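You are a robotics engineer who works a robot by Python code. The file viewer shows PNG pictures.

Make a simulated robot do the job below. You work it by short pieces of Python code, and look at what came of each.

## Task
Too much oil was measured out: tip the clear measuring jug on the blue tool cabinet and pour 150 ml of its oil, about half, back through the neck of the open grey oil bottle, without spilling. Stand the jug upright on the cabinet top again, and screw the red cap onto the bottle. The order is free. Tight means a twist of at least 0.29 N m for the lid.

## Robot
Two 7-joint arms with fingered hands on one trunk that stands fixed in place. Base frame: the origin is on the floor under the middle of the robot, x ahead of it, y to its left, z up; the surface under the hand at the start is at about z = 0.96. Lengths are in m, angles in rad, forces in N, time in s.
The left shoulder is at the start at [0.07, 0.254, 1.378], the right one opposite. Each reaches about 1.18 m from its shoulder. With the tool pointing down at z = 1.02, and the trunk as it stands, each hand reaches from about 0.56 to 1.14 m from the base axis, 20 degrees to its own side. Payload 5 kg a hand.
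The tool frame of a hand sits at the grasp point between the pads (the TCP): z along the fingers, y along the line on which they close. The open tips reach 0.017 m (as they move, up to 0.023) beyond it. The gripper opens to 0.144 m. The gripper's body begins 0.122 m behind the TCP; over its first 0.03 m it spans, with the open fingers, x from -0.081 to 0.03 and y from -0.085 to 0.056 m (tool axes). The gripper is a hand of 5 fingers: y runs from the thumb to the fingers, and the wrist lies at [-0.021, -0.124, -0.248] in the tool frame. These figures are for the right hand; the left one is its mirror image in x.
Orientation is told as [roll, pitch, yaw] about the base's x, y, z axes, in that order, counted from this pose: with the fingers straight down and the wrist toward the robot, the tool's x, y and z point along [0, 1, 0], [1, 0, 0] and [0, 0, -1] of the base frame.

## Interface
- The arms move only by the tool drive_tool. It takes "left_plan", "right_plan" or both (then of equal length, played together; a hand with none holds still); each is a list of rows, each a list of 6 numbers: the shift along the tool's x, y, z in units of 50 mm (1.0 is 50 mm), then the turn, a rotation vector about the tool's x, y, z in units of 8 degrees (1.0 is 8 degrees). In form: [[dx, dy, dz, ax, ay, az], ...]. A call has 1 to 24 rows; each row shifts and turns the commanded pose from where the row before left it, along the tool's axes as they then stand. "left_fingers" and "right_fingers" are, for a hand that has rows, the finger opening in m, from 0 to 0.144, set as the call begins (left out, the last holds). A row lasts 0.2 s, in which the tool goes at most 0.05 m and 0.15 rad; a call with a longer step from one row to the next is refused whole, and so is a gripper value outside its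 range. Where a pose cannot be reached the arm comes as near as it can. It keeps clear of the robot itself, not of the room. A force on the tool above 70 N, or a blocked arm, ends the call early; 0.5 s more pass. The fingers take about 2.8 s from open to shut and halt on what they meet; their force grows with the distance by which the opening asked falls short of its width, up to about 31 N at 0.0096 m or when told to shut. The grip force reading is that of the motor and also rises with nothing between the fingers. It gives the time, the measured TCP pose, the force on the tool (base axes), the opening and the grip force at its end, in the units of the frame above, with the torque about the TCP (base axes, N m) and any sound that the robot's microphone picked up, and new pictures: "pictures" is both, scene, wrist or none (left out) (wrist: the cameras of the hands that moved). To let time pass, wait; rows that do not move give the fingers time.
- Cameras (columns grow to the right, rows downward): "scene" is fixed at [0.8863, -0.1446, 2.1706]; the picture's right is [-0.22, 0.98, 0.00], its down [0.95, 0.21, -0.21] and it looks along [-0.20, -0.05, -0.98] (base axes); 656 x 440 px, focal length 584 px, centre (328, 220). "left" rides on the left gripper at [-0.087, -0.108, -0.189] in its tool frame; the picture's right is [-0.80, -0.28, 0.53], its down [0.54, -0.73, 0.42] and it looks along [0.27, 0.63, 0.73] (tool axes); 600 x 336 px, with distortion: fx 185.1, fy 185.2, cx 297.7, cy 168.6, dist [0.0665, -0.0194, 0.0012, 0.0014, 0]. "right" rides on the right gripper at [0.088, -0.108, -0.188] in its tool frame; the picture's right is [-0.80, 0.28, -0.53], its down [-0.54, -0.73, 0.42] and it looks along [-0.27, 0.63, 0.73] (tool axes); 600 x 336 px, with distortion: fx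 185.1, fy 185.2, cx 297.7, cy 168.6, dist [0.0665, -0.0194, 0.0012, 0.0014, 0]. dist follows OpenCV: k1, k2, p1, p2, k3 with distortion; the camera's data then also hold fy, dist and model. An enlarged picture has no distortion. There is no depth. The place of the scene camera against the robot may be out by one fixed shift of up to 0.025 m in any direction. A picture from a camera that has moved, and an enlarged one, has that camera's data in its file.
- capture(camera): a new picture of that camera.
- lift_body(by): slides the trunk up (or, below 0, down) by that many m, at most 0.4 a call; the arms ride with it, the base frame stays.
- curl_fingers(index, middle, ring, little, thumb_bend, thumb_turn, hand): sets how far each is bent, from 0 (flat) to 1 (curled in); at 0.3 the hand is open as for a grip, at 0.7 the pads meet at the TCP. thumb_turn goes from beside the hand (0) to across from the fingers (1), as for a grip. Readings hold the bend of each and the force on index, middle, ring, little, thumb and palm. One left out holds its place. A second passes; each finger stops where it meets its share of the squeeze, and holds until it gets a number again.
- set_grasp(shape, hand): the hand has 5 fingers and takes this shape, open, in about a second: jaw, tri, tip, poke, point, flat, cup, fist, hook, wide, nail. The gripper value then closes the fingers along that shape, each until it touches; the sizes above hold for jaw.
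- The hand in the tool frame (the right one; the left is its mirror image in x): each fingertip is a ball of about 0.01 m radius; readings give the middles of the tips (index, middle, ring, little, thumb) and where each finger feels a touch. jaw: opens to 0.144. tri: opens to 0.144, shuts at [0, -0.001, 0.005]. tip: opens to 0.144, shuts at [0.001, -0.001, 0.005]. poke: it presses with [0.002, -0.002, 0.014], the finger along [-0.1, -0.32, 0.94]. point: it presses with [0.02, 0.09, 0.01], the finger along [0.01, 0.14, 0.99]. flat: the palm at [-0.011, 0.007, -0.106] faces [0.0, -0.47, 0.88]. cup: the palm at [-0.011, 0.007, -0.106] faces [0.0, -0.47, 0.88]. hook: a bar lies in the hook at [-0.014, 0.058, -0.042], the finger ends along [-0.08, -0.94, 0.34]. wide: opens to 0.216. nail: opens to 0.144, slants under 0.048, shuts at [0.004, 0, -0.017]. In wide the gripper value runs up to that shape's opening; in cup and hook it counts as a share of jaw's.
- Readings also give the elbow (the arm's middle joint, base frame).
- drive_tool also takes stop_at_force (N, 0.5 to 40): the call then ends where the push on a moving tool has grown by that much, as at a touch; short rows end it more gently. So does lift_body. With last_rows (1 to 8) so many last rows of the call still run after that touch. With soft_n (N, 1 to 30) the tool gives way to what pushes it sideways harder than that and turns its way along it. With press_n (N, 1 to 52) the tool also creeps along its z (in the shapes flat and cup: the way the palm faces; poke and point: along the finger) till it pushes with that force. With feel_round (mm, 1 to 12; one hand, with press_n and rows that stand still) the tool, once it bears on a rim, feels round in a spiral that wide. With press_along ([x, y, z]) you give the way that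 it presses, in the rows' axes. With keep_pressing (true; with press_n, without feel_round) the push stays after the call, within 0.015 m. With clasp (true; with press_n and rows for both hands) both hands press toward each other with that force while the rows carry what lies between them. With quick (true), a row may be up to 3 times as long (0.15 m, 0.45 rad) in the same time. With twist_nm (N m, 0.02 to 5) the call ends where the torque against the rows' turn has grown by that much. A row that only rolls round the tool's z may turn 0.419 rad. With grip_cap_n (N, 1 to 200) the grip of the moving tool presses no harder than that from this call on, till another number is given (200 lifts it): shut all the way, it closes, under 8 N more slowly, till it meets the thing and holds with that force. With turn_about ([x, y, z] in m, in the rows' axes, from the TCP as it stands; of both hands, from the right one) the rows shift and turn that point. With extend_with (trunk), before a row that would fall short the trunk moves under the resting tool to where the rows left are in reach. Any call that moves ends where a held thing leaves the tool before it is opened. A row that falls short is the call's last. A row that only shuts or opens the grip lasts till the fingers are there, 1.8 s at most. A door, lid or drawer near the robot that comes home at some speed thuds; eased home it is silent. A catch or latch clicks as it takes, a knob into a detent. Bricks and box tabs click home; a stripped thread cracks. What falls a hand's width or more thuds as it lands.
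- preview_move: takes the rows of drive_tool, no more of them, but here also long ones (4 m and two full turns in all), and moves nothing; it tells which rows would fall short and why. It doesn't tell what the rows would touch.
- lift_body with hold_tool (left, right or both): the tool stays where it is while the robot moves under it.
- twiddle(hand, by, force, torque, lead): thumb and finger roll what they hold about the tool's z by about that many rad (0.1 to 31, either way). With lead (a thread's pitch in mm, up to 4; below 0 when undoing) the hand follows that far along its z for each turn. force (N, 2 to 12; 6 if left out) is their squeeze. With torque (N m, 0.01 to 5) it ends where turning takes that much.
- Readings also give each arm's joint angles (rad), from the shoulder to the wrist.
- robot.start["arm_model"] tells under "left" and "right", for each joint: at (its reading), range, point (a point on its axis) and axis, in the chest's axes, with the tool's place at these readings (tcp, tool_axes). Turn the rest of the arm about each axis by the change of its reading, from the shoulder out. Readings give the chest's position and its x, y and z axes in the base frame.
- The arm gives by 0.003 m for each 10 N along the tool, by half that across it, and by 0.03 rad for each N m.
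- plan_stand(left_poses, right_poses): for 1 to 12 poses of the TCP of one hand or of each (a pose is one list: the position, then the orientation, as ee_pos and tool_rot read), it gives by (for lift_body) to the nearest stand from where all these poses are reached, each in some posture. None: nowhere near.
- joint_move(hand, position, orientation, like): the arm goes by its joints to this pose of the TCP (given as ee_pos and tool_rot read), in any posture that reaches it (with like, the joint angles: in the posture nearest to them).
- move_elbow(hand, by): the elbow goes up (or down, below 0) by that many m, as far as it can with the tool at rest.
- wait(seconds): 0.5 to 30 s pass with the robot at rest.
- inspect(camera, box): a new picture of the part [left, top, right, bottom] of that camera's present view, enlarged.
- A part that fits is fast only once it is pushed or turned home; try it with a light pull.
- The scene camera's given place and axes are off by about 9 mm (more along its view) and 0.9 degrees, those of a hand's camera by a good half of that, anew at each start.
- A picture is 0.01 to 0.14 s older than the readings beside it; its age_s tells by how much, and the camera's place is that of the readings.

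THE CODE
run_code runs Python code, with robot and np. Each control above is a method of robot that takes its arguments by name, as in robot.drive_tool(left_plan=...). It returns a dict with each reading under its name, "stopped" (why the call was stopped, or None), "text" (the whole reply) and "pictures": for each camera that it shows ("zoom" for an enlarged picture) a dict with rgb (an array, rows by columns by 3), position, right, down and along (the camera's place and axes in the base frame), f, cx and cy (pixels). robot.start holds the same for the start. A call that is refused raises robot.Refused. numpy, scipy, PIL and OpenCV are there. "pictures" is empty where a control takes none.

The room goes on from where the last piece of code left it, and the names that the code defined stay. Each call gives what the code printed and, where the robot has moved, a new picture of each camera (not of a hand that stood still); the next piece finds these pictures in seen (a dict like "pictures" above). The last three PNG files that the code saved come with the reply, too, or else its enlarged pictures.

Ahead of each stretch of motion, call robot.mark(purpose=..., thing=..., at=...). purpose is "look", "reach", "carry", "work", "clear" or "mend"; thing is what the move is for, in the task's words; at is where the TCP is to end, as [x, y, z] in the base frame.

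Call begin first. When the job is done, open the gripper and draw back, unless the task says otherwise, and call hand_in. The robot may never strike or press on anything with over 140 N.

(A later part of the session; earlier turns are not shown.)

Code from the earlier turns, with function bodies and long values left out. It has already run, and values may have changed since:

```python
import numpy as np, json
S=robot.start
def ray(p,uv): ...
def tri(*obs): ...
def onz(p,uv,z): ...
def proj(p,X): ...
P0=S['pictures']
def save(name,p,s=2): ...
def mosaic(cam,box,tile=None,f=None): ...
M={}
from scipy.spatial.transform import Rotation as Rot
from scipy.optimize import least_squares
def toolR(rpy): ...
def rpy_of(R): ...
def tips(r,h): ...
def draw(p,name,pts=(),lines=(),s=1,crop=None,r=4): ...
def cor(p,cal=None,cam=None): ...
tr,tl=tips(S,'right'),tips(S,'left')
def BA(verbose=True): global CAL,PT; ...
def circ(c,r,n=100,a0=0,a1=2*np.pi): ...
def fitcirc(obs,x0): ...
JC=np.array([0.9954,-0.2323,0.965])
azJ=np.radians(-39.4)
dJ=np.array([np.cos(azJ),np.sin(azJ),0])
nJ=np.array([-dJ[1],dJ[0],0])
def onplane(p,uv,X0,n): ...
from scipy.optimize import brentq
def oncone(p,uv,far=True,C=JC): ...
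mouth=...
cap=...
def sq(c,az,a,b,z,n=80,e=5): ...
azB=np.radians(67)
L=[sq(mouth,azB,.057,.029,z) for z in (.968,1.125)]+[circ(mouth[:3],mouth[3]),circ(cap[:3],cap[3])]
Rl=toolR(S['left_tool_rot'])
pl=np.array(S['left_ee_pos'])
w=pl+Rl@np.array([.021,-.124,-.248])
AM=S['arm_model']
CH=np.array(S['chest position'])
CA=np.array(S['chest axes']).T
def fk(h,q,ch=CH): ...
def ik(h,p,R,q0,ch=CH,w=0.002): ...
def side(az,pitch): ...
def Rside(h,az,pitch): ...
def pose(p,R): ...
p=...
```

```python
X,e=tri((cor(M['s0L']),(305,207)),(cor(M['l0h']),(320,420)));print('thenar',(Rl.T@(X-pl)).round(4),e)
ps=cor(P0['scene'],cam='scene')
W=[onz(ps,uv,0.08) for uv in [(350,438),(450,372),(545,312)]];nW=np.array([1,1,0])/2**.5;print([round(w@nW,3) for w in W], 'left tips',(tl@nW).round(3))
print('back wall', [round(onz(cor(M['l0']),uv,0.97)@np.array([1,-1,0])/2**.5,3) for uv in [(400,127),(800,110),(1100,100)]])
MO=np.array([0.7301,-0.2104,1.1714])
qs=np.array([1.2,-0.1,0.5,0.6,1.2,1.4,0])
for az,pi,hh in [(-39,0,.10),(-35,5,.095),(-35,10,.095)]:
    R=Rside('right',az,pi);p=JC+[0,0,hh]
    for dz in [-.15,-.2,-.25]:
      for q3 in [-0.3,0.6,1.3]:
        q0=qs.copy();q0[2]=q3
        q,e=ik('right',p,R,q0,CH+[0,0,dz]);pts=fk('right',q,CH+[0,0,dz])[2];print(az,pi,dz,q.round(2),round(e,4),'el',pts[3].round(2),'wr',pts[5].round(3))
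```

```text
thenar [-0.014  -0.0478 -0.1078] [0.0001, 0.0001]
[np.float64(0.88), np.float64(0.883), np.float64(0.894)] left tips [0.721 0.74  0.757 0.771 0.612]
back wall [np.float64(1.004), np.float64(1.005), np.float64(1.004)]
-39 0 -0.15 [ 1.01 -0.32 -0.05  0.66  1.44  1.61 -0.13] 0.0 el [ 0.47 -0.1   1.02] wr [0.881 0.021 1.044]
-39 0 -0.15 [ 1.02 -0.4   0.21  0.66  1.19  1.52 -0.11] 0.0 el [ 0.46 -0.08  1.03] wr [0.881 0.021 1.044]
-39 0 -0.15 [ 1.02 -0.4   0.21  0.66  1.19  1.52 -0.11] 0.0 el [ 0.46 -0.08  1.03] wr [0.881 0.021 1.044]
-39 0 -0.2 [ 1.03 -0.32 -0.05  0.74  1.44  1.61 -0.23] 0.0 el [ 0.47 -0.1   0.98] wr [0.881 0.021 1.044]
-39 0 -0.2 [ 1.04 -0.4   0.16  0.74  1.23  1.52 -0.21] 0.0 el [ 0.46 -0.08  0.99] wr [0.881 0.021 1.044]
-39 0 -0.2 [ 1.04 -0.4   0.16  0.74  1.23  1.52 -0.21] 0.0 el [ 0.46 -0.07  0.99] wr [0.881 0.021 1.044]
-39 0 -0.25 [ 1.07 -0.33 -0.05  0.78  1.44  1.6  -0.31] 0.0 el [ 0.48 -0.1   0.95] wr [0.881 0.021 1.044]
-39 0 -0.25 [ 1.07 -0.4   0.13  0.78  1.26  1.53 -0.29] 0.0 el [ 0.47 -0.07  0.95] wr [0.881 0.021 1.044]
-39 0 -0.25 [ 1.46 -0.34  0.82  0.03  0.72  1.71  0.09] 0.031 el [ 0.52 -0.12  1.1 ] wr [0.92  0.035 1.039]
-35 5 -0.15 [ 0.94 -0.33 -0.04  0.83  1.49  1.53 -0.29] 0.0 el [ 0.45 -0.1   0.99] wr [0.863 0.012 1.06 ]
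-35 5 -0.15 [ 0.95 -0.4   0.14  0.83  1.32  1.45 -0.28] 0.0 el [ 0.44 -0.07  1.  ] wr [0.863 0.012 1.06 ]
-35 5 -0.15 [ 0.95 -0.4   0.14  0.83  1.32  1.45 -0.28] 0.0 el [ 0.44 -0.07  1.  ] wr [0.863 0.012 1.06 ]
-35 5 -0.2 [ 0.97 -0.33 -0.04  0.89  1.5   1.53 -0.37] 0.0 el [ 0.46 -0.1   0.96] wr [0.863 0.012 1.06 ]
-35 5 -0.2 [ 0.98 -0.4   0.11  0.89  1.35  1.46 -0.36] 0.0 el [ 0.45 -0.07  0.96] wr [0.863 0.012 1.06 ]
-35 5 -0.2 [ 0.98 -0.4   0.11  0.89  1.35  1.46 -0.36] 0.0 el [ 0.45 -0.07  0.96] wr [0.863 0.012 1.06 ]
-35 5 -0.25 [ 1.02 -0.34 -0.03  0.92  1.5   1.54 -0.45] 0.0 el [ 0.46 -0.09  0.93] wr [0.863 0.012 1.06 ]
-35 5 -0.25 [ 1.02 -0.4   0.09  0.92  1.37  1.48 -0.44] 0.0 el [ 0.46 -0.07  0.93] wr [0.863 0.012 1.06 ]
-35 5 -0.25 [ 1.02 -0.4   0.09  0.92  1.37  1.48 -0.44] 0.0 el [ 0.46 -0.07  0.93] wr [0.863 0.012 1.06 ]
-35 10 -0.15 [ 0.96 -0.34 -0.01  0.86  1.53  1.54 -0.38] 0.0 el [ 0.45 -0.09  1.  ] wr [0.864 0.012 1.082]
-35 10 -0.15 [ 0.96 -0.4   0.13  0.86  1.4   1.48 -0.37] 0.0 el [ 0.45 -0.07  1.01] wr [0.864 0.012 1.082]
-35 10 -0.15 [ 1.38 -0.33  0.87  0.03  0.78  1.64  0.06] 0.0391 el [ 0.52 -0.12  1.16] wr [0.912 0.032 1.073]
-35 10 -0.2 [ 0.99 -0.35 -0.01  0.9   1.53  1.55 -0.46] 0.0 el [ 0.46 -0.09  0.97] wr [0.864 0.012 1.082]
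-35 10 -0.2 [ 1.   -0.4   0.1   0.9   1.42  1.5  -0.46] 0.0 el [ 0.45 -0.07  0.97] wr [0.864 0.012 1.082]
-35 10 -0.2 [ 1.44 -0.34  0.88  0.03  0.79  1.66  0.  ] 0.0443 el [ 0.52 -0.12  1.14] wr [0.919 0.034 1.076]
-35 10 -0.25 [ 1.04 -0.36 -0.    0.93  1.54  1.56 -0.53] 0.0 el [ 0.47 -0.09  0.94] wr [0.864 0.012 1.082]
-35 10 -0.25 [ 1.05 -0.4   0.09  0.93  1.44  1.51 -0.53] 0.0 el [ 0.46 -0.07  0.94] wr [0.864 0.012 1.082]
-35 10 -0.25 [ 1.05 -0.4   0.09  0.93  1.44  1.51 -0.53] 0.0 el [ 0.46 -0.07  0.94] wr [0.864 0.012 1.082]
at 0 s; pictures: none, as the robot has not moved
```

```python
def ikq3(h,p,R,q0,q3,ch):
    lo,hi=np.array(AM[h]['range']).T;idx=[0,1,3,4,5,6]
    def full(x): q=np.zeros(7);q[idx]=x;q[2]=q3;return q
    def res(x):
        a,B,_=fk(h,full(x),ch);return np.r_[a-p,0.3*Rot.from_matrix(B@R.T).as_rotvec()]
    s=least_squares(res,np.clip(q0,lo+1e-3,hi-1e-3)[idx],bounds=(lo[idx],hi[idx]));return full(s.x),np.linalg.norm(s.fun)
BOT=np.concatenate([sq(MO,azB,.057,.029,z,40) for z in np.arange(.97,1.121,.015)]+[circ(MO,.017,12)])
def segd(P,a,b):
    t=np.clip((P-a)@(b-a)/((b-a)@(b-a)),0,1);return np.linalg.norm(P-(a+t[:,None]*(b-a)),axis=1).min()
EDGE=np.linspace([0.39,-0.395,.975],[0.866,0.107,.975],50)
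CAPP=circ([.7874,-.0609,.9835],.02,12)
for az,pi,hh in [(-37,8,.098),(-37,15,.095)]:
    R=Rside('right',az,pi);p=JC+[0,0,hh]
    for dz in [-.05,-.1,-.15]:
      q=np.array([1.0,-0.3,0,0.7,1.4,1.5,-.2])
      for q3 in [0.1,-0.2,-0.5,-0.9]:
        q,e=ikq3('right',p,R,q,q3,CH+[0,0,dz]);pts=fk('right',q,CH+[0,0,dz])[2]
        print(az,pi,dz,q.round(2),round(e,4),'el',pts[3].round(2),'wr',pts[5].round(3),'bot %.3f edge %.3f cap %.3f'%tuple(segd(P,pts[3],pts[5]) for P in (BOT,EDGE,CAPP)))
```

```text
-37 8 -0.05 [ 0.97 -0.35  0.1   0.6   1.4   1.53 -0.1 ] 0.0 el [ 0.45 -0.09  1.11] wr [0.872 0.017 1.076] bot 0.127 edge 0.109 cap 0.105
-37 8 -0.05 [ 0.97 -0.27 -0.2   0.6   1.7   1.63 -0.1 ] 0.0 el [ 0.46 -0.12  1.1 ] wr [0.872 0.017 1.076] bot 0.115 edge 0.109 cap 0.102
-37 8 -0.05 [ 1.   -0.18 -0.5   0.6   2.01  1.72 -0.07] 0.0 el [ 0.47 -0.15  1.11] wr [0.872 0.017 1.076] bot 0.101 edge 0.112 cap 0.102
-37 8 -0.05 [ 1.08 -0.09 -0.9   0.6   2.43  1.83  0.01] 0.0 el [ 0.49 -0.18  1.13] wr [0.872 0.017 1.076] bot 0.084 edge 0.118 cap 0.105
-37 8 -0.1 [ 0.97 -0.37  0.1   0.71  1.4   1.53 -0.21] 0.0 el [ 0.45 -0.09  1.06] wr [0.872 0.017 1.076] bot 0.131 edge 0.096 cap 0.095
-37 8 -0.1 [ 0.97 -0.26 -0.2   0.71  1.69  1.64 -0.21] 0.0 el [ 0.46 -0.12  1.05] wr [0.872 0.017 1.076] bot 0.114 edge 0.093 cap 0.091
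-37 8 -0.1 [ 1.01 -0.16 -0.5   0.71  2.    1.76 -0.18] 0.0 el [ 0.48 -0.16  1.06] wr [0.872 0.017 1.076] bot 0.097 edge 0.094 cap 0.090
-37 8 -0.1 [ 1.1  -0.05 -0.9   0.71  2.43  1.88 -0.09] 0.0 el [ 0.5  -0.2   1.09] wr [0.872 0.017 1.076] bot 0.075 edge 0.107 cap 0.096
-37 8 -0.15 [ 0.99 -0.38  0.1   0.79  1.39  1.53 -0.31] 0.0 el [ 0.45 -0.08  1.02] wr [0.872 0.017 1.076] bot 0.133 edge 0.082 cap 0.086
-37 8 -0.15 [ 0.99 -0.26 -0.2   0.79  1.69  1.66 -0.31] 0.0 el [ 0.47 -0.12  1.01] wr [0.872 0.017 1.076] bot 0.114 edge 0.075 cap 0.080
-37 8 -0.15 [ 1.04 -0.15 -0.5   0.79  2.    1.78 -0.27] 0.0 el [ 0.48 -0.17  1.02] wr [0.872 0.017 1.076] bot 0.093 edge 0.072 cap 0.078
-37 8 -0.15 [ 1.14 -0.03 -0.9   0.79  2.44  1.92 -0.17] 0.0 el [ 0.5  -0.21  1.05] wr [0.872 0.017 1.076] bot 0.068 edge 0.084 cap 0.086
-37 15 -0.05 [ 0.97 -0.36  0.1   0.65  1.5   1.55 -0.23] 0.0 el [ 0.45 -0.09  1.11] wr [0.874 0.015 1.104] bot 0.127 edge 0.130 cap 0.126
-37 15 -0.05 [ 0.98 -0.26 -0.2   0.65  1.8   1.65 -0.22] 0.0 el [ 0.46 -0.12  1.1 ] wr [0.874 0.015 1.104] bot 0.112 edge 0.129 cap 0.123
-37 15 -0.05 [ 1.01 -0.17 -0.5   0.65  2.11  1.75 -0.18] 0.0 el [ 0.48 -0.16  1.11] wr [0.874 0.015 1.104] bot 0.096 edge 0.131 cap 0.123
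-37 15 -0.05 [ 1.1  -0.07 -0.9   0.65  2.54  1.85 -0.08] 0.0 el [ 0.5  -0.19  1.13] wr [0.874 0.015 1.104] bot 0.077 edge 0.141 cap 0.127
-37 15 -0.1 [ 0.98 -0.37  0.1   0.74  1.49  1.56 -0.34] 0.0 el [ 0.45 -0.09  1.06] wr [0.874 0.015 1.104] bot 0.129 edge 0.115 cap 0.115
-37 15 -0.1 [ 0.99 -0.26 -0.2   0.74  1.79  1.68 -0.33] 0.0 el [ 0.47 -0.12  1.06] wr [0.874 0.015 1.104] bot 0.112 edge 0.110 cap 0.111
-37 15 -0.1 [ 1.03 -0.15 -0.5   0.74  2.1   1.79 -0.28] 0.0 el [ 0.48 -0.16  1.07] wr [0.874 0.015 1.104] bot 0.093 edge 0.110 cap 0.111
-37 15 -0.1 [ 1.13 -0.04 -0.9   0.74  2.54  1.91 -0.17] 0.0 el [ 0.5  -0.21  1.1 ] wr [0.874 0.015 1.104] bot 0.070 edge 0.124 cap 0.118
-37 15 -0.15 [ 1.01 -0.38  0.1   0.81  1.49  1.57 -0.42] 0.0 el [ 0.46 -0.08  1.03] wr [0.874 0.015 1.104] bot 0.131 edge 0.101 cap 0.105
-37 15 -0.15 [ 1.02 -0.26 -0.2   0.81  1.79  1.7  -0.42] 0.0 el [ 0.47 -0.12  1.02] wr [0.874 0.015 1.104] bot 0.111 edge 0.091 cap 0.099
-37 15 -0.15 [ 1.06 -0.14 -0.5   0.81  2.1   1.82 -0.36] 0.0 el [ 0.49 -0.17  1.03] wr [0.874 0.015 1.104] bot 0.089 edge 0.086 cap 0.099
-37 15 -0.15 [ 1.17 -0.02 -0.9   0.81  2.55  1.95 -0.24] 0.0 el [ 0.51 -0.22  1.06] wr [0.874 0.015 1.104] bot 0.064 edge 0.096 cap 0.108
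at 0 s; pictures: none, as the robot has not moved
```

```python
# interior model of the jug (jug frame: x to spout, z up, origin base centre)
g=0.001
xx,yy,zz=np.meshgrid(np.arange(-.06,.08,g)+g/2,np.arange(-.06,.06,g)+g/2,np.arange(.003,.142,g)+g/2,indexing='ij')
rin=lambda h:0.0473+0.075*h
ang=np.arctan2(yy,xx)
sp=0.015*np.exp(-(ang/0.28)**2)*np.clip((zz-0.105)/0.037,0,1)**1.5
ins=np.hypot(xx,yy)<rin(zz)+sp
VX=np.stack([xx[ins],yy[ins],zz[ins]],1);del xx,yy,zz,ang,sp,ins
print('V(h)',[(h,int((VX[:,2]<h).sum()/1000)) for h in (.0405,.0492,.064,.0925,.1185)])
def lev(th): th=np.radians(th);return np.array([-np.sin(th),0,np.cos(th)])
for th in range(54,84,2):
    u=lev(th);hts=VX@u
    crest=max(np.array([rin(h)+0.015*np.clip((h-0.105)/0.037,0,1)**1.5,0,h])@u for h in np.arange(.09,.1421,.001))
    print(th,'hold: lip',int((hts<np.array([.073,0,.142])@u).sum()/1000),'crest',int((hts<crest).sum()/1000),'nospout',int((hts<np.array([.058,0,.142])@u).sum()/1000))
def Rjug(az,th): return Rot.from_euler('ZY',[az,th],degrees=True).as_matrix()
RG=Rside('right',-37.5,8);PG=JC+[0,0,.088]-0.002*RG[:,2]
Rj0=Rjug(-39.4,0);Rjh=Rj0.T@RG;pjh=Rj0.T@(PG-JC);LIP=np.array([.0745,0,.140])
def hand_for(lip,az,th):
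    Rj=Rjug(az,th);return lip+Rj@(pjh-LIP),Rj@Rjh
for az in [-20,0,20,45]:
  for dz in [0.1,0.22]:
    q=np.array([1.0,-0.2,-.2,0.9,1.6,1.5,-.2]);out=[]
    for th in [0,25,50,65,80]:
        p,R=hand_for(MO+[0,0,.012+max(0,50-th)*.002],az,th);q,e=ik('right',p,R,q,CH+[0,0,dz]);pts=fk('right',q,CH+[0,0,dz])[2]
        if th in(0,50,80): print(az,dz,th,q.round(2),round(e,4),'el',pts[3].round(2),'wr',pts[5].round(2))
```

```text
V(h) [(0.0405, 278), (0.0492, 350), (0.064, 475), (0.0925, 724), (0.1185, 973)]
54 hold: lip 330 crest 331 nospout 498
56 hold: lip 286 crest 286 nospout 454
58 hold: lip 244 crest 246 nospout 409
60 hold: lip 204 crest 211 nospout 366
62 hold: lip 168 crest 179 nospout 325
64 hold: lip 135 crest 152 nospout 285
66 hold: lip 105 crest 127 nospout 247
68 hold: lip 78 crest 106 nospout 211
70 hold: lip 54 crest 87 nospout 177
72 hold: lip 34 crest 70 nospout 146
74 hold: lip 19 crest 54 nospout 116
76 hold: lip 7 crest 41 nospout 89
78 hold: lip 1 crest 30 nospout 65
80 hold: lip 0 crest 20 nospout 43
82 hold: lip 0 crest 12 nospout 25
-20 0.1 0 [ 0.12 -0.07 -0.6   2.06  1.67  1.64 -0.71] 0.0 el [ 0.16 -0.2   1.02] wr [0.46 0.01 1.25]
-20 0.1 50 [ 0.34 -0.4  -0.29  2.05  1.82  2.01 -1.57] 0.0089 el [ 0.25 -0.06  1.09] wr [ 0.54 -0.02  1.4 ]
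-20 0.1 80 [ 0.55 -0.4  -0.05  1.88  1.82  2.01 -1.98] 0.1194 el [ 0.33 -0.07  1.13] wr [ 0.63 -0.09  1.43]
-20 0.22 0 [ 0.02 -0.04 -0.58  1.88  1.66  1.58 -0.43] 0.0 el [ 0.11 -0.22  1.13] wr [0.46 0.01 1.25]
-20 0.22 50 [ 0.21 -0.28 -0.34  1.96  2.    1.99 -1.3 ] 0.0 el [ 0.2  -0.11  1.17] wr [ 0.54 -0.02  1.41]
-20 0.22 80 [ 0.43 -0.4  -0.03  1.8   1.94  2.01 -1.78] 0.0761 el [ 0.28 -0.07  1.22] wr [ 0.65 -0.08  1.46]
0 0.1 0 [ 0.07  0.25 -0.6   2.3   2.06  1.5  -0.72] 0.0 el [ 0.13 -0.35  1.02] wr [ 0.4  -0.09  1.25]
0 0.1 50 [ 0.32 -0.22 -0.29  2.25  2.14  2.01 -1.8 ] 0.0 el [ 0.24 -0.14  1.06] wr [ 0.49 -0.09  1.41]
0 0.1 80 [ 0.57 -0.4  -0.04  1.95  1.88  2.01 -2.29] 0.0657 el [ 0.33 -0.07  1.13] wr [ 0.61 -0.1   1.46]
0 0.22 0 [-0.06  0.26 -0.6   2.11  1.96  1.36 -0.45] 0.0 el [ 0.07 -0.36  1.14] wr [ 0.4  -0.09  1.25]
0 0.22 50 [ 0.2   0.07 -0.44  2.17  2.43  2.01 -1.37] 0.0 el [ 0.2  -0.27  1.14] wr [ 0.49 -0.09  1.41]
0 0.22 80 [ 0.44 -0.4  -0.03  1.88  1.97  2.01 -2.11] 0.0197 el [ 0.29 -0.07  1.22] wr [ 0.63 -0.1   1.49]
20 0.1 0 [ 0.05  0.66 -0.55  2.41  2.48  1.27 -0.56] 0.0 el [ 0.12 -0.53  1.1 ] wr [ 0.38 -0.21  1.25]
20 0.1 50 [ 0.32  0.03 -0.21  2.37  2.65  2.01 -1.89] 0.0001 el [ 0.25 -0.26  1.04] wr [ 0.46 -0.18  1.41]
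20 0.1 80 [ 0.6  -0.4   0.01  2.02  2.    2.01 -2.6 ] 0.0211 el [ 0.34 -0.07  1.14] wr [ 0.6  -0.14  1.49]
20 0.22 0 [-0.07  0.64 -0.59  2.2   2.25  1.11 -0.32] 0.0 el [ 0.07 -0.51  1.21] wr [ 0.38 -0.21  1.25]
20 0.22 50 [ 0.18  0.37 -0.41  2.28  2.86  1.85 -1.41] 0.0 el [ 0.18 -0.41  1.17] wr [ 0.46 -0.18  1.41]
20 0.22 80 [ 0.42 -0.29 -0.06  1.98  2.19  2.01 -2.37] 0.0 el [ 0.29 -0.12  1.2 ] wr [ 0.6  -0.13  1.5 ]
45 0.1 0 [ 0.23  1.23 -0.72  2.31  2.62  0.76 -0.04] 0.0 el [ 0.14 -0.69  1.31] wr [ 0.42 -0.36  1.25]
45 0.1 50 [ 1.91  1.21 -2.57  2.38  2.86  1.06 -0.19] 0.1337 el [ 0.25 -0.68  1.51] wr [ 0.4  -0.35  1.27]
45 0.1 80 [ 0.63 -0.34  0.1   2.09  2.29  2.01 -2.96] 0.0001 el [ 0.36 -0.1   1.14] wr [ 0.58 -0.2   1.5 ]
45 0.22 0 [ 0.06  1.07 -0.7   2.12  2.3   0.65  0.09] 0.0 el [ 0.11 -0.65  1.35] wr [ 0.42 -0.36  1.25]
45 0.22 50 [ 1.75  1.09 -2.57  2.25  2.86  1.03 -0.09] 0.0945 el [ 0.31 -0.66  1.61] wr [ 0.42 -0.35  1.33]
45 0.22 80 [ 0.41 -0.01 -0.12  2.07  2.68  2.01 -2.52] 0.0002 el [ 0.29 -0.24  1.18] wr [ 0.58 -0.2   1.5 ]
at 0 s; pictures: none, as the robot has not moved
```

```python
def margin(h,q):
    lo,hi=np.array(AM[h]['range']).T;return np.minimum(q-lo,hi-q).min()
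def ikm(h,p,R,q0,ch):
    lo,hi=np.array(AM[h]['range']).T;q0=np.clip(q0,lo+1e-3,hi-1e-3)
    def res(q):
        a,B,_=fk(h,q,ch);m=np.minimum(q-lo,hi-q)
        return np.r_[a-p,0.3*Rot.from_matrix(B@R.T).as_rotvec(),0.0005*(q-q0),0.004*np.maximum(0,0.7-m)**2]
    s=least_squares(res,q0,bounds=(lo,hi));return s.x,np.linalg.norm(s.fun[:6])
for dz in [0.25,0.32,0.42]:
  for az in [-10,5,20,35]:
    q=np.array([0.2,0.2,-.3,2,2,1.5,-.5]);out=[]
    for th in [0,25,50,65,76]:
        p,R=hand_for(MO+[0,0,.012+max(0,50-th)*.002],az,th);q,e=ikm('right',p,R,q,CH+[0,0,dz]);pts=fk('right',q,CH+[0,0,dz])[2]
        if th in(50,76): print(dz,az,th,q.round(2),round(e,4),'m %.2f'%margin('right',q),'el',pts[3].round(2))
```

```text
0.25 -10 50 [ 0.11 -0.22 -0.31  2.04  2.12  1.84 -1.39] 0.0 m 0.17 el [ 0.16 -0.14  1.18]
0.25 -10 76 [ 0.38 -0.4  -0.05  1.85  1.98  2.01 -1.85] 0.0216 m 0.00 el [ 0.26 -0.07  1.24]
0.25 5 50 [ 0.06 -0.1  -0.28  2.17  2.35  1.74 -1.56] 0.0 m 0.27 el [ 0.13 -0.2   1.16]
0.25 5 76 [ 0.36 -0.36 -0.06  1.94  2.08  1.98 -2.08] 0.0 m 0.03 el [ 0.26 -0.09  1.23]
0.25 20 50 [ 0.01 -0.05 -0.15  2.25  2.61  1.59 -1.81] 0.0 m 0.26 el [ 0.11 -0.22  1.16]
0.25 20 76 [ 0.33 -0.28 -0.06  2.02  2.26  1.92 -2.28] 0.0 m 0.09 el [ 0.25 -0.12  1.21]
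0.25 35 50 [ 0.03 -0.18  0.11  2.26  2.86  1.44 -2.27] 0.0001 m 0.00 el [ 0.12 -0.17  1.17]
0.25 35 76 [ 0.32 -0.21 -0.03  2.07  2.47  1.86 -2.48] 0.0 m 0.15 el [ 0.25 -0.16  1.2 ]
0.32 -10 50 [ 0.06 -0.15 -0.34  1.95  2.19  1.78 -1.23] 0.0 m 0.23 el [ 0.13 -0.17  1.24]
0.32 -10 76 [ 0.34 -0.38 -0.05  1.77  2.05  2.   -1.73] 0.0 m 0.01 el [ 0.25 -0.08  1.3 ]
0.32 5 50 [-0.   -0.02 -0.31  2.08  2.4   1.64 -1.41] 0.0 m 0.36 el [ 0.1  -0.23  1.23]
0.32 5 76 [ 0.28 -0.29 -0.09  1.88  2.19  1.92 -1.94] 0.0 m 0.08 el [ 0.23 -0.12  1.28]
0.32 20 50 [-0.06 -0.01 -0.16  2.15  2.62  1.44 -1.7 ] 0.0 m 0.24 el [ 0.08 -0.24  1.23]
0.32 20 76 [ 0.24 -0.2  -0.1   1.96  2.36  1.85 -2.13] 0.0 m 0.16 el [ 0.22 -0.16  1.26]
0.32 35 50 [-0.04 -0.28  0.18  2.16  2.86  1.24 -2.34] 0.0003 m 0.00 el [ 0.09 -0.13  1.24]
0.32 35 76 [ 0.22 -0.15 -0.05  2.01  2.54  1.75 -2.36] 0.0 m 0.25 el [ 0.21 -0.18  1.25]
0.42 -10 50 [ 0.03 -0.06 -0.38  1.79  2.29  1.68 -1.01] 0.0 m 0.32 el [ 0.12 -0.21  1.33]
0.42 -10 76 [ 0.26 -0.28 -0.1   1.64  2.21  1.92 -1.53] 0.0 m 0.09 el [ 0.22 -0.12  1.37]
0.42 5 50 [-0.05  0.06 -0.35  1.91  2.44  1.51 -1.2 ] 0.0 m 0.42 el [ 0.08 -0.27  1.33]
0.42 5 76 [ 0.2  -0.19 -0.15  1.75  2.33  1.83 -1.73] 0.0 m 0.18 el [ 0.2  -0.16  1.35]
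0.42 20 50 [-0.13  0.04 -0.19  1.98  2.6   1.25 -1.53] 0.0 m 0.26 el [ 0.05 -0.27  1.33]
0.42 20 76 [ 0.16 -0.11 -0.15  1.84  2.47  1.72 -1.94] 0.0 m 0.29 el [ 0.18 -0.19  1.34]
0.42 35 50 [-0.13 -0.16  0.11  1.98  2.86  1.03 -2.15] 0.0035 m 0.00 el [ 0.05 -0.18  1.33]
0.42 35 76 [ 0.12 -0.1  -0.07  1.89  2.59  1.57 -2.22] 0.0 m 0.28 el [ 0.16 -0.2   1.34]
at 0 s; pictures: none, as the robot has not moved
```

```python
RG=Rside('right',-37.5,12);PG=JC+[0,0,.089]-0.002*RG[:,2]
Rjh=Rj0.T@RG;pjh=Rj0.T@(PG-JC)
for dz in [-.1,-.13,-.16]:
  for back in [0,0.05]:
    p=PG-back*dJ
    q,e=ikm('right',p,RG,np.array([1,-.25,-.2,.8,-1.4,-1.65,2.8]),CH+[0,0,dz]);pts=fk('right',q,CH+[0,0,dz])[2]
    print('grasp',dz,back,q.round(2),round(e,4),'el',pts[3].round(2),'bot %.3f edge %.3f cap %.3f'%tuple(segd(P,pts[3],pts[5]) for P in (BOT,EDGE,CAPP)))
qG=q
for dz in [0.12,0.22]:
  for az in [0,20,40,60]:
    q=np.array([0.2,0.5,-.5,2,-0.8,-1.3,2.5]);out=[]
    for th in [0,12,25,37,50,65,76]:
        p,R=hand_for(MO+[0,0,.012+max(0,50-th)*.002],az,th);q,e=ikm('right',p,R,q,CH+[0,0,dz]);pts=fk('right',q,CH+[0,0,dz])[2]
        if th in(25,50,76): print(dz,az,th,q.round(2),round(e,4),'m %.2f'%margin('right',q),'el',pts[3].round(2))
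```

```text
grasp -0.1 0 [ 0.99 -0.23 -0.31  0.71 -1.28 -1.71  2.89] 0.0001 el [ 0.47 -0.14  1.06] bot 0.108 edge 0.099 cap 0.097
grasp -0.1 0.05 [ 0.9  -0.25 -0.35  0.89 -1.32 -1.78  2.81] 0.0 el [ 0.44 -0.13  1.02] bot 0.141 edge 0.096 cap 0.107
grasp -0.13 0 [ 1.01 -0.22 -0.32  0.76 -1.27 -1.73  2.83] 0.0 el [ 0.47 -0.14  1.03] bot 0.106 edge 0.087 cap 0.090
grasp -0.13 0.05 [ 0.92 -0.24 -0.35  0.92 -1.32 -1.79  2.76] 0.0 el [ 0.45 -0.13  1.  ] bot 0.140 edge 0.088 cap 0.101
grasp -0.16 0 [ 1.03 -0.22 -0.33  0.8  -1.26 -1.74  2.78] 0.0 el [ 0.48 -0.14  1.01] bot 0.105 edge 0.076 cap 0.083
grasp -0.16 0.05 [ 0.94 -0.24 -0.35  0.95 -1.32 -1.8   2.71] 0.0 el [ 0.45 -0.13  0.98] bot 0.139 edge 0.080 cap 0.096
0.12 0 25 [ 0.1  -0.08 -0.4   2.35 -0.95 -1.7   1.74] 0.0 m 0.16 el [ 0.15 -0.2   1.04]
0.12 0 50 [ 0.29 -0.32 -0.22  2.21 -1.06 -1.94  1.26] 0.0 m 0.07 el [ 0.23 -0.1   1.08]
0.12 0 76 [ 0.53 -0.4  -0.04  1.96 -1.25 -2.01  0.89] 0.0574 m 0.00 el [ 0.32 -0.07  1.14]
0.12 20 25 [ 0.06  0.18 -0.23  2.47 -0.4  -1.58  1.64] 0.0 m 0.04 el [ 0.13 -0.33  1.04]
0.12 20 50 [ 0.28 -0.2  -0.09  2.33 -0.68 -1.88  1.  ] 0.0 m 0.12 el [ 0.23 -0.15  1.07]
0.12 20 76 [ 0.56 -0.4   0.01  2.03 -1.13 -2.01  0.56] 0.0116 m 0.00 el [ 0.33 -0.07  1.15]
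0.12 40 25 [ 0.19  1.   -0.41  2.42  0.19 -1.24  2.14] 0.0 m 0.09 el [ 0.15 -0.64  1.24]
0.12 40 50 [ 0.92  1.06 -1.04  2.34  0.56 -1.61  2.11] 0.0 m 0.18 el [ 0.28 -0.65  1.36]
0.12 40 76 [ 1.97  0.78 -2.05  2.09  1.18 -1.57  2.18] 0.0 m 0.42 el [ 0.4  -0.56  1.62]
0.12 60 25 [ 0.39  1.32 -0.63  2.23  0.54 -0.65  1.99] 0.0 m 0.28 el [ 0.15 -0.7   1.38]
0.12 60 50 [ 0.72  1.14 -0.77  2.23  0.73 -1.26  1.64] 0.0 m 0.29 el [ 0.23 -0.67  1.35]
0.12 60 76 [ 1.62  0.96 -1.63  2.1   0.97 -1.57  1.68] 0.0 m 0.41 el [ 0.37 -0.62  1.51]
0.22 0 25 [-0.02  0.04 -0.43  2.24 -0.91 -1.58  2.  ] 0.0 m 0.28 el [ 0.09 -0.25  1.13]
0.22 0 50 [ 0.14 -0.21 -0.25  2.14 -0.93 -1.84  1.49] 0.0 m 0.17 el [ 0.17 -0.15  1.15]
0.22 0 76 [ 0.43 -0.4  -0.03  1.89 -1.17 -2.01  1.03] 0.0183 m 0.00 el [ 0.28 -0.07  1.22]
0.22 20 25 [-0.04  0.41 -0.37  2.35 -0.42 -1.43  1.99] 0.0 m 0.17 el [ 0.09 -0.43  1.16]
0.22 20 50 [ 0.11 -0.05 -0.16  2.26 -0.55 -1.74  1.25] 0.0 m 0.25 el [ 0.16 -0.22  1.14]
0.22 20 76 [ 0.41 -0.33 -0.03  1.99 -0.99 -1.96  0.74] 0.0 m 0.04 el [ 0.28 -0.1   1.2 ]
0.22 40 25 [ 0.02  0.91 -0.43  2.3  -0.   -1.07  2.15] 0.0 m 0.21 el [ 0.11 -0.61  1.3 ]
0.22 40 50 [ 0.46  0.91 -0.73  2.26  0.29 -1.55  1.94] 0.0 m 0.25 el [ 0.23 -0.61  1.34]
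0.22 40 76 [ 1.73  0.79 -1.99  2.06  0.99 -1.57  2.22] 0.0 m 0.43 el [ 0.42 -0.56  1.64]
0.22 60 25 [ 0.3   1.23 -0.72  2.12  0.29 -0.54  2.09] 0.0 m 0.39 el [ 0.15 -0.69  1.44]
0.22 60 50 [ 0.6   1.12 -0.87  2.16  0.55 -1.1   1.7 ] 0.0 m 0.36 el [ 0.22 -0.66  1.42]
0.22 60 76 [ 1.27  0.94 -1.44  2.07  0.75 -1.57  1.65] 0.0 m 0.44 el [ 0.36 -0.61  1.51]
at 0 s; pictures: none, as the robot has not moved
```

```python
def handpts(h,p,R):
    s=1 if h=='right' else -1
    L=np.array([[.009,.082,.005],[-.016,.082,.006],[-.039,.083,0],[-.061,.08,-.027],[0,-.083,.003],[.02,.05,-.09],[-.07,.05,-.09],[-.07,-.03,-.14],[.014,-.048,-.108],[.088,-.108,-.188],[-.021,-.124,-.248]])*[s,1,1]
    return p+L@R.T
JUGP=np.concatenate([circ(JC+[0,0,.142],.06,24),[JC+dJ*.075+[0,0,.14]],[JC-dJ*.095+[0,0,.128]]])
LH=handpts('left',pl,Rl)
from scipy.spatial.distance import cdist
dzG=-0.125
pPre=PG-0.05*dJ+[0,0,-dzG]
qPre,e=ikm('right',pPre,RG,qG,CH);print(qPre.round(2),e,pPre)
q0=np.array(S['right_joint angles'])
for t in np.linspace(0,1,13):
    p,R,pts=fk('right',q0+t*(qPre-q0));H=handpts('right',p,R)
    print('%.2f'%t,p.round(2),'el',pts[3].round(2),'bot %.2f jug %.2f left %.2f wall %.2f arm-bot %.2f'%(cdist(H,BOT).min(),cdist(H,JUGP).min(),cdist(H,LH).min(),1.004-(H@np.array([1,-1,0])/2**.5).max(),segd(BOT,pts[3],pts[5])))
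def rows_from(p,R,poses):
    out=[]
    for p2,R2 in poses:
        out.append([float(x) for x in np.r_[R.T@(p2-p)/0.05,Rot.from_matrix(R.T@R2).as_rotvec()/np.radians(8)]]);p,R=p2,R2
    return out
def interp(p0,R0_,p1,R1,n,ease=False):
    w=Rot.from_matrix(R0_.T@R1).as_rotvec();ts=np.arange(1,n+1)/n
    if ease: ts=0.5*ts+0.5*(1-np.cos(np.pi*ts))/2
    return [(p0+t*(p1-p0),R0_@Rot.from_rotvec(t*w).as_matrix()) for t in ts]
pr,Rr=np.array(S['right_ee_pos']),toolR(S['right_tool_rot'])
print(np.degrees(np.linalg.norm(Rot.from_matrix(Rr.T@RG).as_rotvec())))
path=interp(pr,Rr,pPre,RG,20)
print(robot.preview_move(right_plan=rows_from(pr,Rr,path)))
for p,R in path[1::2]:
    H=handpts('right',p,R);print(p.round(2),'bot %.2f jug %.2f left %.2f'%(cdist(H,BOT).min(),cdist(H,JUGP).min(),cdist(H,LH).min()))
```

```text
[ 0.91 -0.24 -0.36  0.92 -1.31 -1.79  2.77] 3.0098073707897654e-05 [ 0.95521129 -0.19937256  1.17941582]
0.00 [ 0.6  -0.41  1.49] el [ 0.1  -0.63  1.65] bot 0.36 jug 0.48 left 0.42 wall 0.19 arm-bot 0.65
0.08 [ 0.64 -0.54  1.49] el [ 0.09 -0.68  1.57] bot 0.45 jug 0.53 left 0.50 wall 0.08 arm-bot 0.67
0.17 [ 0.66 -0.66  1.46] el [ 0.09 -0.71  1.48] bot 0.49 jug 0.59 left 0.60 wall -0.02 arm-bot 0.69
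0.25 [ 0.67 -0.76  1.39] el [ 0.1  -0.72  1.39] bot 0.51 jug 0.60 left 0.69 wall -0.10 arm-bot 0.68
0.33 [ 0.69 -0.84  1.3 ] el [ 0.13 -0.71  1.3 ] bot 0.52 jug 0.59 left 0.78 wall -0.15 arm-bot 0.64
0.42 [ 0.71 -0.87  1.19] el [ 0.17 -0.68  1.22] bot 0.52 jug 0.57 left 0.83 wall -0.18 arm-bot 0.58
0.50 [ 0.75 -0.86  1.1 ] el [ 0.22 -0.64  1.15] bot 0.51 jug 0.53 left 0.84 wall -0.19 arm-bot 0.50
0.58 [ 0.78 -0.81  1.02] el [ 0.27 -0.57  1.1 ] bot 0.41 jug 0.48 left 0.81 wall -0.17 arm-bot 0.40
0.67 [ 0.83 -0.73  0.97] el [ 0.33 -0.5   1.07] bot 0.29 jug 0.36 left 0.74 wall -0.13 arm-bot 0.28
0.75 [ 0.88 -0.63  0.96] el [ 0.38 -0.41  1.06] bot 0.18 jug 0.22 left 0.64 wall -0.09 arm-bot 0.16
0.83 [ 0.92 -0.5   0.99] el [ 0.42 -0.32  1.07] bot 0.10 jug 0.11 left 0.51 wall -0.02 arm-bot 0.02
0.92 [ 0.95 -0.36  1.07] el [ 0.44 -0.22  1.09] bot 0.09 jug 0.03 left 0.38 wall 0.06 arm-bot 0.02
1.00 [ 0.96 -0.2   1.18] el [ 0.45 -0.13  1.13] bot 0.07 jug 0.05 left 0.20 wall 0.17 arm-bot 0.15
139.75834521762832
{'stopped': None, 'text': 'right hand would fall short: row 14, 15, 16, 17, 18, 19, 20 (row 14: joint 1, 2, 7 at its end (1 is at the shoulder); short by 0.019 m and 0.087 rad; another posture of the arm reaches the last pose; with extend_with the robot looks for a place from which the rows are in reach)\nright fingertips at the last pose, as now bent (base frame): [[0.91, -0.268, 1.189], [0.906, -0.266, 1.164], [0.897, -0.261, 1.143], [0.875, -0.24, 1.127], [1.007, -0.136, 1.18]]', 'right hand would fall short': 'row 14, 15, 16, 17, 18, 19, 20 (row 14: joint 1, 2, 7 at its end (1 is at the shoulder); short by 0.019 m and 0.087 rad; another posture of the arm reaches the last pose; with extend_with the robot looks for a place from which the rows are in reach)', 'right fingertips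 at the last pose, as now bent (base frame)': [[0.91, -0.268, 1.189], [0.906, -0.266, 1.164], [0.897, -0.261, 1.143], [0.875, -0.24, 1.127], [1.007, -0.136, 1.18]], 'pictures': {}}
[ 0.64 -0.39  1.45] bot 0.33 jug 0.43 left 0.38
[ 0.68 -0.37  1.42] bot 0.28 jug 0.40 left 0.34
[ 0.71 -0.35  1.39] bot 0.21 jug 0.37 left 0.31
[ 0.75 -0.33  1.36] bot 0.16 jug 0.32 left 0.29
[ 0.78 -0.3   1.33] bot 0.12 jug 0.26 left 0.28
[ 0.82 -0.28  1.3 ] bot 0.11 jug 0.21 left 0.25
[ 0.85 -0.26  1.27] bot 0.10 jug 0.16 left 0.22
[ 0.89 -0.24  1.24] bot 0.06 jug 0.12 left 0.21
[ 0.92 -0.22  1.21] bot 0.05 jug 0.10 left 0.21
[ 0.96 -0.2   1.18] bot 0.07 jug 0.05 left 0.20
at 0 s; pictures: scene
```

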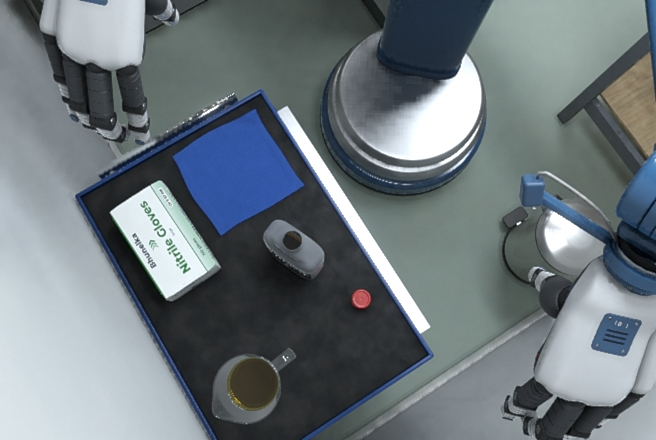

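```python
def simpath(h,q,path,ch=CH):
    Q=[]
    for p,R in path:
        q,e=ik(h,p,R,q,ch,w=0.001);Q.append((q,e))
    return Q
def bez(P,t):
    P=[np.array(x,float) for x in P]
    while len(P)>1: P=[(1-t)*a+t*b for a,b in zip(P[:-1],P[1:])]
    return P[0]
def pv(**k):
    r=robot.preview_move(**k);return r['text'].split('\n')[0][:330]
for name,ctrl,pc in [('a',[(90,90),(90,30),(40,20),(-37.5,12)],[pr,(0.75,-0.25,1.42),(0.9,-0.17,1.38),pPre]),
                  ('b',[(90,90),(70,50),(10,35),(-37.5,12)],[pr,(0.75,-0.25,1.36),(0.9,-0.17,1.33),pPre]),
                  ('c',[(90,90),(100,10),(30,5),(-37.5,12)],[pr,(0.75,-0.25,1.42),(0.9,-0.17,1.38),pPre])]:
    path=[(bez(pc,t),Rside('right',*bez(ctrl,t))) for t in np.arange(1,25)/24]
    rows=rows_from(pr,Rr,path);print(name,'max turn',np.linalg.norm(np.array(rows)[:,3:],axis=1).max()*8/57.3,pv(right_plan=rows))
    Q=simpath('right',q0,path)
    for q,e in Q[3::4]: print('   ',q.round(2),round(e,3),fk('right',q)[2][3].round(2))
```

```text
a max turn 0.1674734755923416 right hand would fall short: row 17, 18, 19, 20, 21, 22, 23, 24 (row 17: joint 1, 7 at its end (1 is at the shoulder); short by 0.021 m and 0.14 rad; another posture of the arm reaches the last pose; with extend_with the robot looks for a place from which the rows are in reach)
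    [-0.23  2.11  0.52  1.87  2.09 -0.86  0.77] 0.0 [ 0.16 -0.64  1.62]
    [-0.33  2.2   0.43  1.92  2.01 -0.43  1.18] 0.0 [ 0.19 -0.62  1.64]
    [-0.4   2.57  0.15  2.01  2.86  0.28  0.82] 0.021 [ 0.26 -0.5   1.73]
    [-0.69  2.57  0.23  2.    2.86  0.77  0.96] 0.112 [ 0.35 -0.5   1.66]
    [-1.15  2.42  0.62  1.95  2.86  1.35  0.63] 0.213 [ 0.41 -0.55  1.5 ]
    [-1.15  2.4   0.53  1.96  2.86  1.55  0.6 ] 0.373 [ 0.41 -0.56  1.49]
b max turn 0.11929045818661332 right hand would fall short: row 16, 17, 18, 19, 20, 21, 22, 23, 24 (row 16: joint 1, 7 at its end (1 is at the shoulder); short by 0.004 m and 0.035 rad; another posture of the arm reaches the last pose; with extend_with the robot looks for a place from which the rows are in reach)
    [-0.19  2.23  0.45  1.95  1.89 -0.87  1.04] 0.0 [ 0.16 -0.61  1.66]
    [-0.31  2.39  0.4   2.02  1.54 -0.61  1.85] 0.0 [ 0.21 -0.56  1.7 ]
    [-0.56  2.5   0.56  2.05  1.02 -0.86  2.78] 0.0 [ 0.3  -0.52  1.69]
    [-1.15  2.5   1.16  1.91  0.76 -1.55  3.  ] 0.012 [ 0.44 -0.51  1.52]
    [-1.15  2.57  1.12  1.74  0.83 -1.62  3.  ] 0.138 [ 0.45 -0.48  1.53]
    [-1.15  2.57  1.06  1.67  0.84 -1.68  3.  ] 0.271 [ 0.45 -0.48  1.53]
c max turn 0.1664269051438063 right hand would fall short: row 14, 15, 16, 17, 18, 19, 20, 21, 22, 23, 24 (row 14: joint 1, 7 at its end (1 is at the shoulder); short by 0.005 m and 0.035 rad; another posture of the arm reaches the last pose; with extend_with the robot looks for a place from which the rows are in reach)
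    [-0.27  2.03  0.55  1.85  2.2  -0.83  0.67] 0.0 [ 0.16 -0.66  1.58]
    [-0.39  2.07  0.45  1.93  2.21 -0.3   0.98] 0.0 [ 0.19 -0.66  1.59]
    [-0.45  2.57  0.13  2.08  2.74  0.53  1.05] 0.0 [ 0.27 -0.5   1.72]
    [-1.15  2.29  0.8   2.03  2.86  1.16  0.5 ] 0.092 [ 0.38 -0.59  1.49]
    [-1.15  2.44  0.62  1.95  2.86  1.43  0.65] 0.209 [ 0.42 -0.54  1.5 ]
    [-1.15  2.4   0.53  1.96  2.86  1.55  0.6 ] 0.373 [ 0.41 -0.56  1.49]
at 0 s; pictures: scene
```

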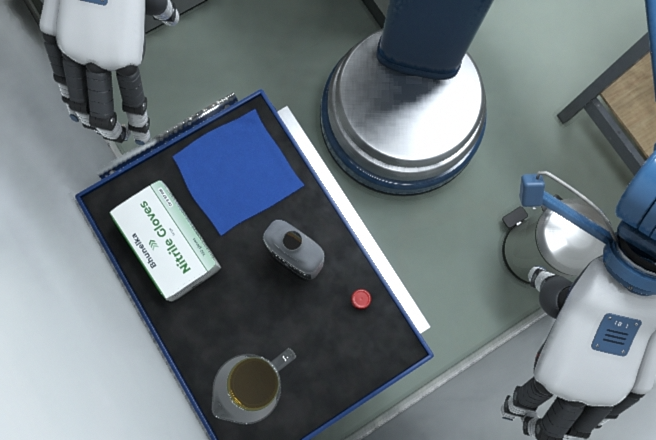

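```python
from scipy.optimize import minimize
mB=np.array([1,-1,0])/2**.5
def evalseg(qa,qb,n=9,ch=CH):
    out=[];pa=fk('right',qa,ch)[0];pb=fk('right',qb,ch)[0];P=[]
    for t in np.linspace(0,1,n):
        p,R,pts=fk('right',qa+t*(qb-qa),ch);H=handpts('right',p,R);P.append(p)
        out.append([segd(p[None],pa,pb),cdist(H,BOT[-52:]).min(),cdist(H,JUGP).min(),cdist(H,LH).min(),1.004-(H@mB).max(),segd(BOT[-52:],pts[3],pts[5]),p[2]-min(pa[2],pb[2])])
    return np.array(out),np.array(P)
pPre=PG-0.055*dJ+[0,0,-dzG+0.015]
qPre,e=ikm('right',pPre,RG,qG,CH)
def cost(qm):
    c=0
    for a,b in [(q0,qm),(qm,qPre)]:
        o,P=evalseg(a,b,7);c+=np.linalg.norm(np.diff(P,axis=0),axis=1).sum()+0.08*np.linalg.norm(b-a)
        c+=50*(np.maximum(0,o[:,0]-.10)**2).sum()+100*(np.maximum(0,.09-o[:,1])**2).sum()+100*(np.maximum(0,.07-o[:,2])**2).sum()+50*(np.maximum(0,.16-o[:,3])**2).sum()+50*(np.maximum(0,.14-o[:,4])**2).sum()+100*(np.maximum(0,.13-o[:,5])**2).sum()+50*(np.minimum(0,o[:,6]+.01)**2).sum()
    return c
lo,hi=np.array(AM['right']['range']).T
s=minimize(cost,np.array([0.4,0.2,-.3,2.1,-.4,-1.2,2.0]),bounds=list(zip(lo+.2,hi-.2)),method='L-BFGS-B',options=dict(maxiter=60))
qm=s.x;print(s.fun,qm.round(2));pm,Rm,pts=fk('right',qm);print(pm.round(3),Rm.round(2),'el',pts[3].round(2))
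for a,b in [(q0,qm),(qm,qPre)]:
    o,P=evalseg(a,b);print(np.c_[P,o].round(2))
```

```text
1.454476977865731 [ 1.02 -0.2   0.61  2.31  0.52 -1.81  2.48]
[ 0.691 -0.351  1.604] [[ 0.3   0.71  0.64]
 [-0.94  0.11  0.32]
 [ 0.16 -0.7   0.7 ]] el [ 0.48 -0.18  1.16]
[[ 0.6  -0.41  1.49  0.    0.36  0.48  0.42  0.19  0.65  0.  ]
 [ 0.59 -0.45  1.5   0.05  0.41  0.52  0.49  0.16  0.68  0.01]
 [ 0.59 -0.48  1.5   0.08  0.43  0.55  0.54  0.14  0.69  0.02]
 [ 0.61 -0.5   1.51  0.09  0.43  0.55  0.53  0.13  0.67  0.02]
 [ 0.63 -0.49  1.52  0.1   0.44  0.54  0.51  0.13  0.6   0.03]
 [ 0.65 -0.48  1.53  0.09  0.43  0.51  0.48  0.12  0.49  0.05]
 [ 0.67 -0.45  1.55  0.08  0.38  0.48  0.46  0.13  0.36  0.07]
 [ 0.68 -0.41  1.58  0.05  0.35  0.46  0.43  0.17  0.25  0.09]
 [ 0.69 -0.35  1.6   0.    0.34  0.47  0.35  0.22  0.22  0.12]]
[[ 0.69 -0.35  1.6   0.    0.34  0.47  0.35  0.22  0.22  0.41]
 [ 0.79 -0.33  1.55  0.05  0.29  0.38  0.36  0.18  0.22  0.35]
 [ 0.87 -0.29  1.48  0.08  0.23  0.29  0.35  0.15  0.22  0.28]
 [ 0.92 -0.27  1.4   0.08  0.18  0.21  0.34  0.14  0.2   0.21]
 [ 0.95 -0.25  1.33  0.07  0.14  0.13  0.29  0.14  0.18  0.13]
 [ 0.96 -0.23  1.27  0.05  0.12  0.08  0.25  0.14  0.17  0.07]
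 [ 0.96 -0.23  1.22  0.04  0.1   0.05  0.2   0.14  0.16  0.03]
 [ 0.96 -0.22  1.2   0.02  0.08  0.05  0.21  0.15  0.16  0.01]
 [ 0.95 -0.2   1.19  0.    0.07  0.07  0.19  0.18  0.16  0.  ]]
at 0 s; pictures: none, as the robot has not moved
```

```python
def seg2(qa,qb,n=7):
    Rs=[fk('right',qa+t*(qb-qa))[1] for t in np.linspace(0,1,n)]
    return sum(np.linalg.norm(Rot.from_matrix(a.T@b).as_rotvec()) for a,b in zip(Rs[:-1],Rs[1:]))
def cost2(qm):
    o,P=evalseg(q0,qm,7);pm,Rm,pts=fk('right',qm)
    c=np.linalg.norm(np.diff(P,axis=0),axis=1).sum()+np.linalg.norm(pPre-pm)+0.25*(seg2(q0,qm)+np.linalg.norm(Rot.from_matrix(Rm.T@RG).as_rotvec()))
    c+=50*(np.maximum(0,o[:,0]-.11)**2).sum()+100*(np.maximum(0,.12-o[:,1])**2).sum()+50*(np.maximum(0,.16-o[:,3])**2).sum()+50*(np.maximum(0,.14-o[:,4])**2).sum()+100*(np.maximum(0,.15-o[:,5])**2).sum()+50*(np.minimum(0,o[:,6]+.02)**2).sum()
    c+=3*max(0,qm[1]-0.75)**2
    return c
res_=[]
for x0 in [[0.4,0.5,-.3,2.2,-.2,-1.2,2.0],[0.7,0.7,-.5,2.2,.5,-1.6,2.0]]:
    s=minimize(cost2,np.array(x0),bounds=list(zip(lo+.15,hi-.15)),method='L-BFGS-B',options=dict(maxiter=50))
    qm=s.x;pm,Rm,pts=fk('right',qm);res_.append(qm);print(s.fun,qm.round(2),pm.round(3),'z',Rm[:,2].round(2),'x',Rm[:,0].round(2),'el',pts[3].round(2),seg2(q0,qm),np.linalg.norm(Rot.from_matrix(Rm.T@RG).as_rotvec()))
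    o,P=evalseg(q0,qm);print(np.c_[P,o].round(2))
    path=interp(pm,Rm,pPre,RG,16);Q=simpath('right',qm,path)
    for (q,e),(p,R) in list(zip(Q,path))[1::2]:
        H=handpts('right',p,R);pts=fk('right',q)[2];print('   ',q.round(2),round(e,3),pts[3].round(2),'bot %.2f jug %.2f left %.2f arm %.2f'%(cdist(H,BOT).min(),cdist(H,JUGP).min(),cdist(H,LH).min(),segd(BOT,pts[3],pts[5])))
```

```text
1.2470087193549437 [ 0.19  0.77  0.59  2.36  0.91 -1.16  0.99] [ 0.633 -0.454  1.407] z [ 0.74  0.49 -0.46] x [-0.02  0.7   0.71] el [ 0.16 -0.59  1.07] 1.1443939784644903 1.58024139104552
[[ 0.6  -0.41  1.49  0.    0.36  0.48  0.42  0.19  0.65  0.08]
 [ 0.6  -0.43  1.47  0.01  0.36  0.47  0.45  0.17  0.64  0.06]
 [ 0.61 -0.44  1.45  0.01  0.36  0.47  0.48  0.16  0.63  0.04]
 [ 0.61 -0.45  1.43  0.01  0.36  0.46  0.51  0.15  0.62  0.03]
 [ 0.62 -0.45  1.42  0.01  0.35  0.46  0.52  0.14  0.6   0.01]
 [ 0.63 -0.46  1.41  0.01  0.34  0.46  0.53  0.14  0.59  0.01]
 [ 0.63 -0.45  1.41  0.    0.32  0.47  0.54  0.14  0.57  0.  ]
 [ 0.63 -0.45  1.41  0.    0.31  0.47  0.55  0.14  0.55 -0.  ]
 [ 0.63 -0.45  1.41  0.    0.3   0.47  0.55  0.14  0.53  0.  ]]
    [ 0.27  0.6   0.37  2.43  0.47 -1.21  1.17] 0.0 [ 0.2  -0.53  1.02] bot 0.24 jug 0.40 left 0.51 arm 0.44
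    [ 0.32  0.4   0.16  2.43  0.03 -1.25  1.27] 0.0 [ 0.24 -0.44  0.98] bot 0.18 jug 0.34 left 0.45 arm 0.36
    [ 0.36  0.19 -0.    2.34 -0.4  -1.22  1.39] 0.0 [ 0.26 -0.34  0.96] bot 0.13 jug 0.28 left 0.40 arm 0.29
    [ 0.38  0.02 -0.12  2.19 -0.8  -1.18  1.58] 0.0 [ 0.28 -0.26  0.96] bot 0.11 jug 0.22 left 0.34 arm 0.22
    [ 0.44 -0.11 -0.19  1.98 -1.13 -1.22  1.85] 0.0 [ 0.3  -0.2   0.97] bot 0.08 jug 0.17 left 0.28 arm 0.17
    [ 0.53 -0.2  -0.22  1.72 -1.37 -1.34  2.13] 0.0 [ 0.33 -0.15  1.  ] bot 0.03 jug 0.13 left 0.23 arm 0.16
    [ 0.67 -0.28 -0.21  1.39 -1.5  -1.51  2.4 ] 0.0 [ 0.38 -0.12  1.05] bot 0.05 jug 0.11 left 0.22 arm 0.16
    [ 0.89 -0.35 -0.15  0.95 -1.54 -1.69  2.72] 0.0 [ 0.43 -0.09  1.13] bot 0.07 jug 0.07 left 0.19 arm 0.17
1.247008946328031 [ 0.19  0.77  0.59  2.36  0.91 -1.16  0.99] [ 0.633 -0.454  1.407] z [ 0.74  0.49 -0.46] x [-0.02  0.7   0.71] el [ 0.16 -0.59  1.07] 1.1445180444096748 1.5801988017657032
[[ 0.6  -0.41  1.49  0.    0.36  0.48  0.42  0.19  0.65  0.08]
 [ 0.6  -0.43  1.47  0.01  0.36  0.47  0.45  0.17  0.64  0.06]
 [ 0.61 -0.44  1.45  0.01  0.36  0.47  0.48  0.16  0.63  0.04]
 [ 0.61 -0.45  1.43  0.01  0.36  0.46  0.51  0.15  0.62  0.03]
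 [ 0.62 -0.45  1.42  0.01  0.35  0.46  0.52  0.14  0.6   0.01]
 [ 0.63 -0.46  1.41  0.01  0.34  0.46  0.53  0.14  0.59  0.01]
 [ 0.63 -0.45  1.41  0.    0.32  0.47  0.54  0.14  0.57  0.  ]
 [ 0.63 -0.45  1.41  0.    0.31  0.47  0.55  0.14  0.55 -0.  ]
 [ 0.63 -0.45  1.41  0.    0.3   0.47  0.55  0.14  0.53  0.  ]]
    [ 0.27  0.6   0.37  2.43  0.47 -1.21  1.17] 0.0 [ 0.2  -0.53  1.02] bot 0.24 jug 0.40 left 0.51 arm 0.44
    [ 0.32  0.4   0.16  2.43  0.03 -1.25  1.27] 0.0 [ 0.24 -0.44  0.98] bot 0.18 jug 0.34 left 0.45 arm 0.36
    [ 0.36  0.19 -0.    2.34 -0.4  -1.22  1.39] 0.0 [ 0.26 -0.34  0.96] bot 0.13 jug 0.28 left 0.40 arm 0.29
    [ 0.38  0.02 -0.12  2.19 -0.8  -1.18  1.58] 0.0 [ 0.28 -0.26  0.96] bot 0.11 jug 0.22 left 0.34 arm 0.22
    [ 0.44 -0.11 -0.19  1.98 -1.13 -1.22  1.85] 0.0 [ 0.3  -0.2   0.97] bot 0.08 jug 0.17 left 0.28 arm 0.17
    [ 0.53 -0.2  -0.22  1.72 -1.37 -1.34  2.13] 0.0 [ 0.33 -0.15  1.  ] bot 0.03 jug 0.13 left 0.23 arm 0.16
    [ 0.67 -0.28 -0.21  1.39 -1.5  -1.51  2.4 ] 0.0 [ 0.38 -0.12  1.05] bot 0.05 jug 0.11 left 0.22 arm 0.16
    [ 0.89 -0.35 -0.15  0.95 -1.54 -1.69  2.72] 0.0 [ 0.43 -0.09  1.13] bot 0.07 jug 0.07 left 0.19 arm 0.17
at 0 s; pictures: none, as the robot has not moved
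```

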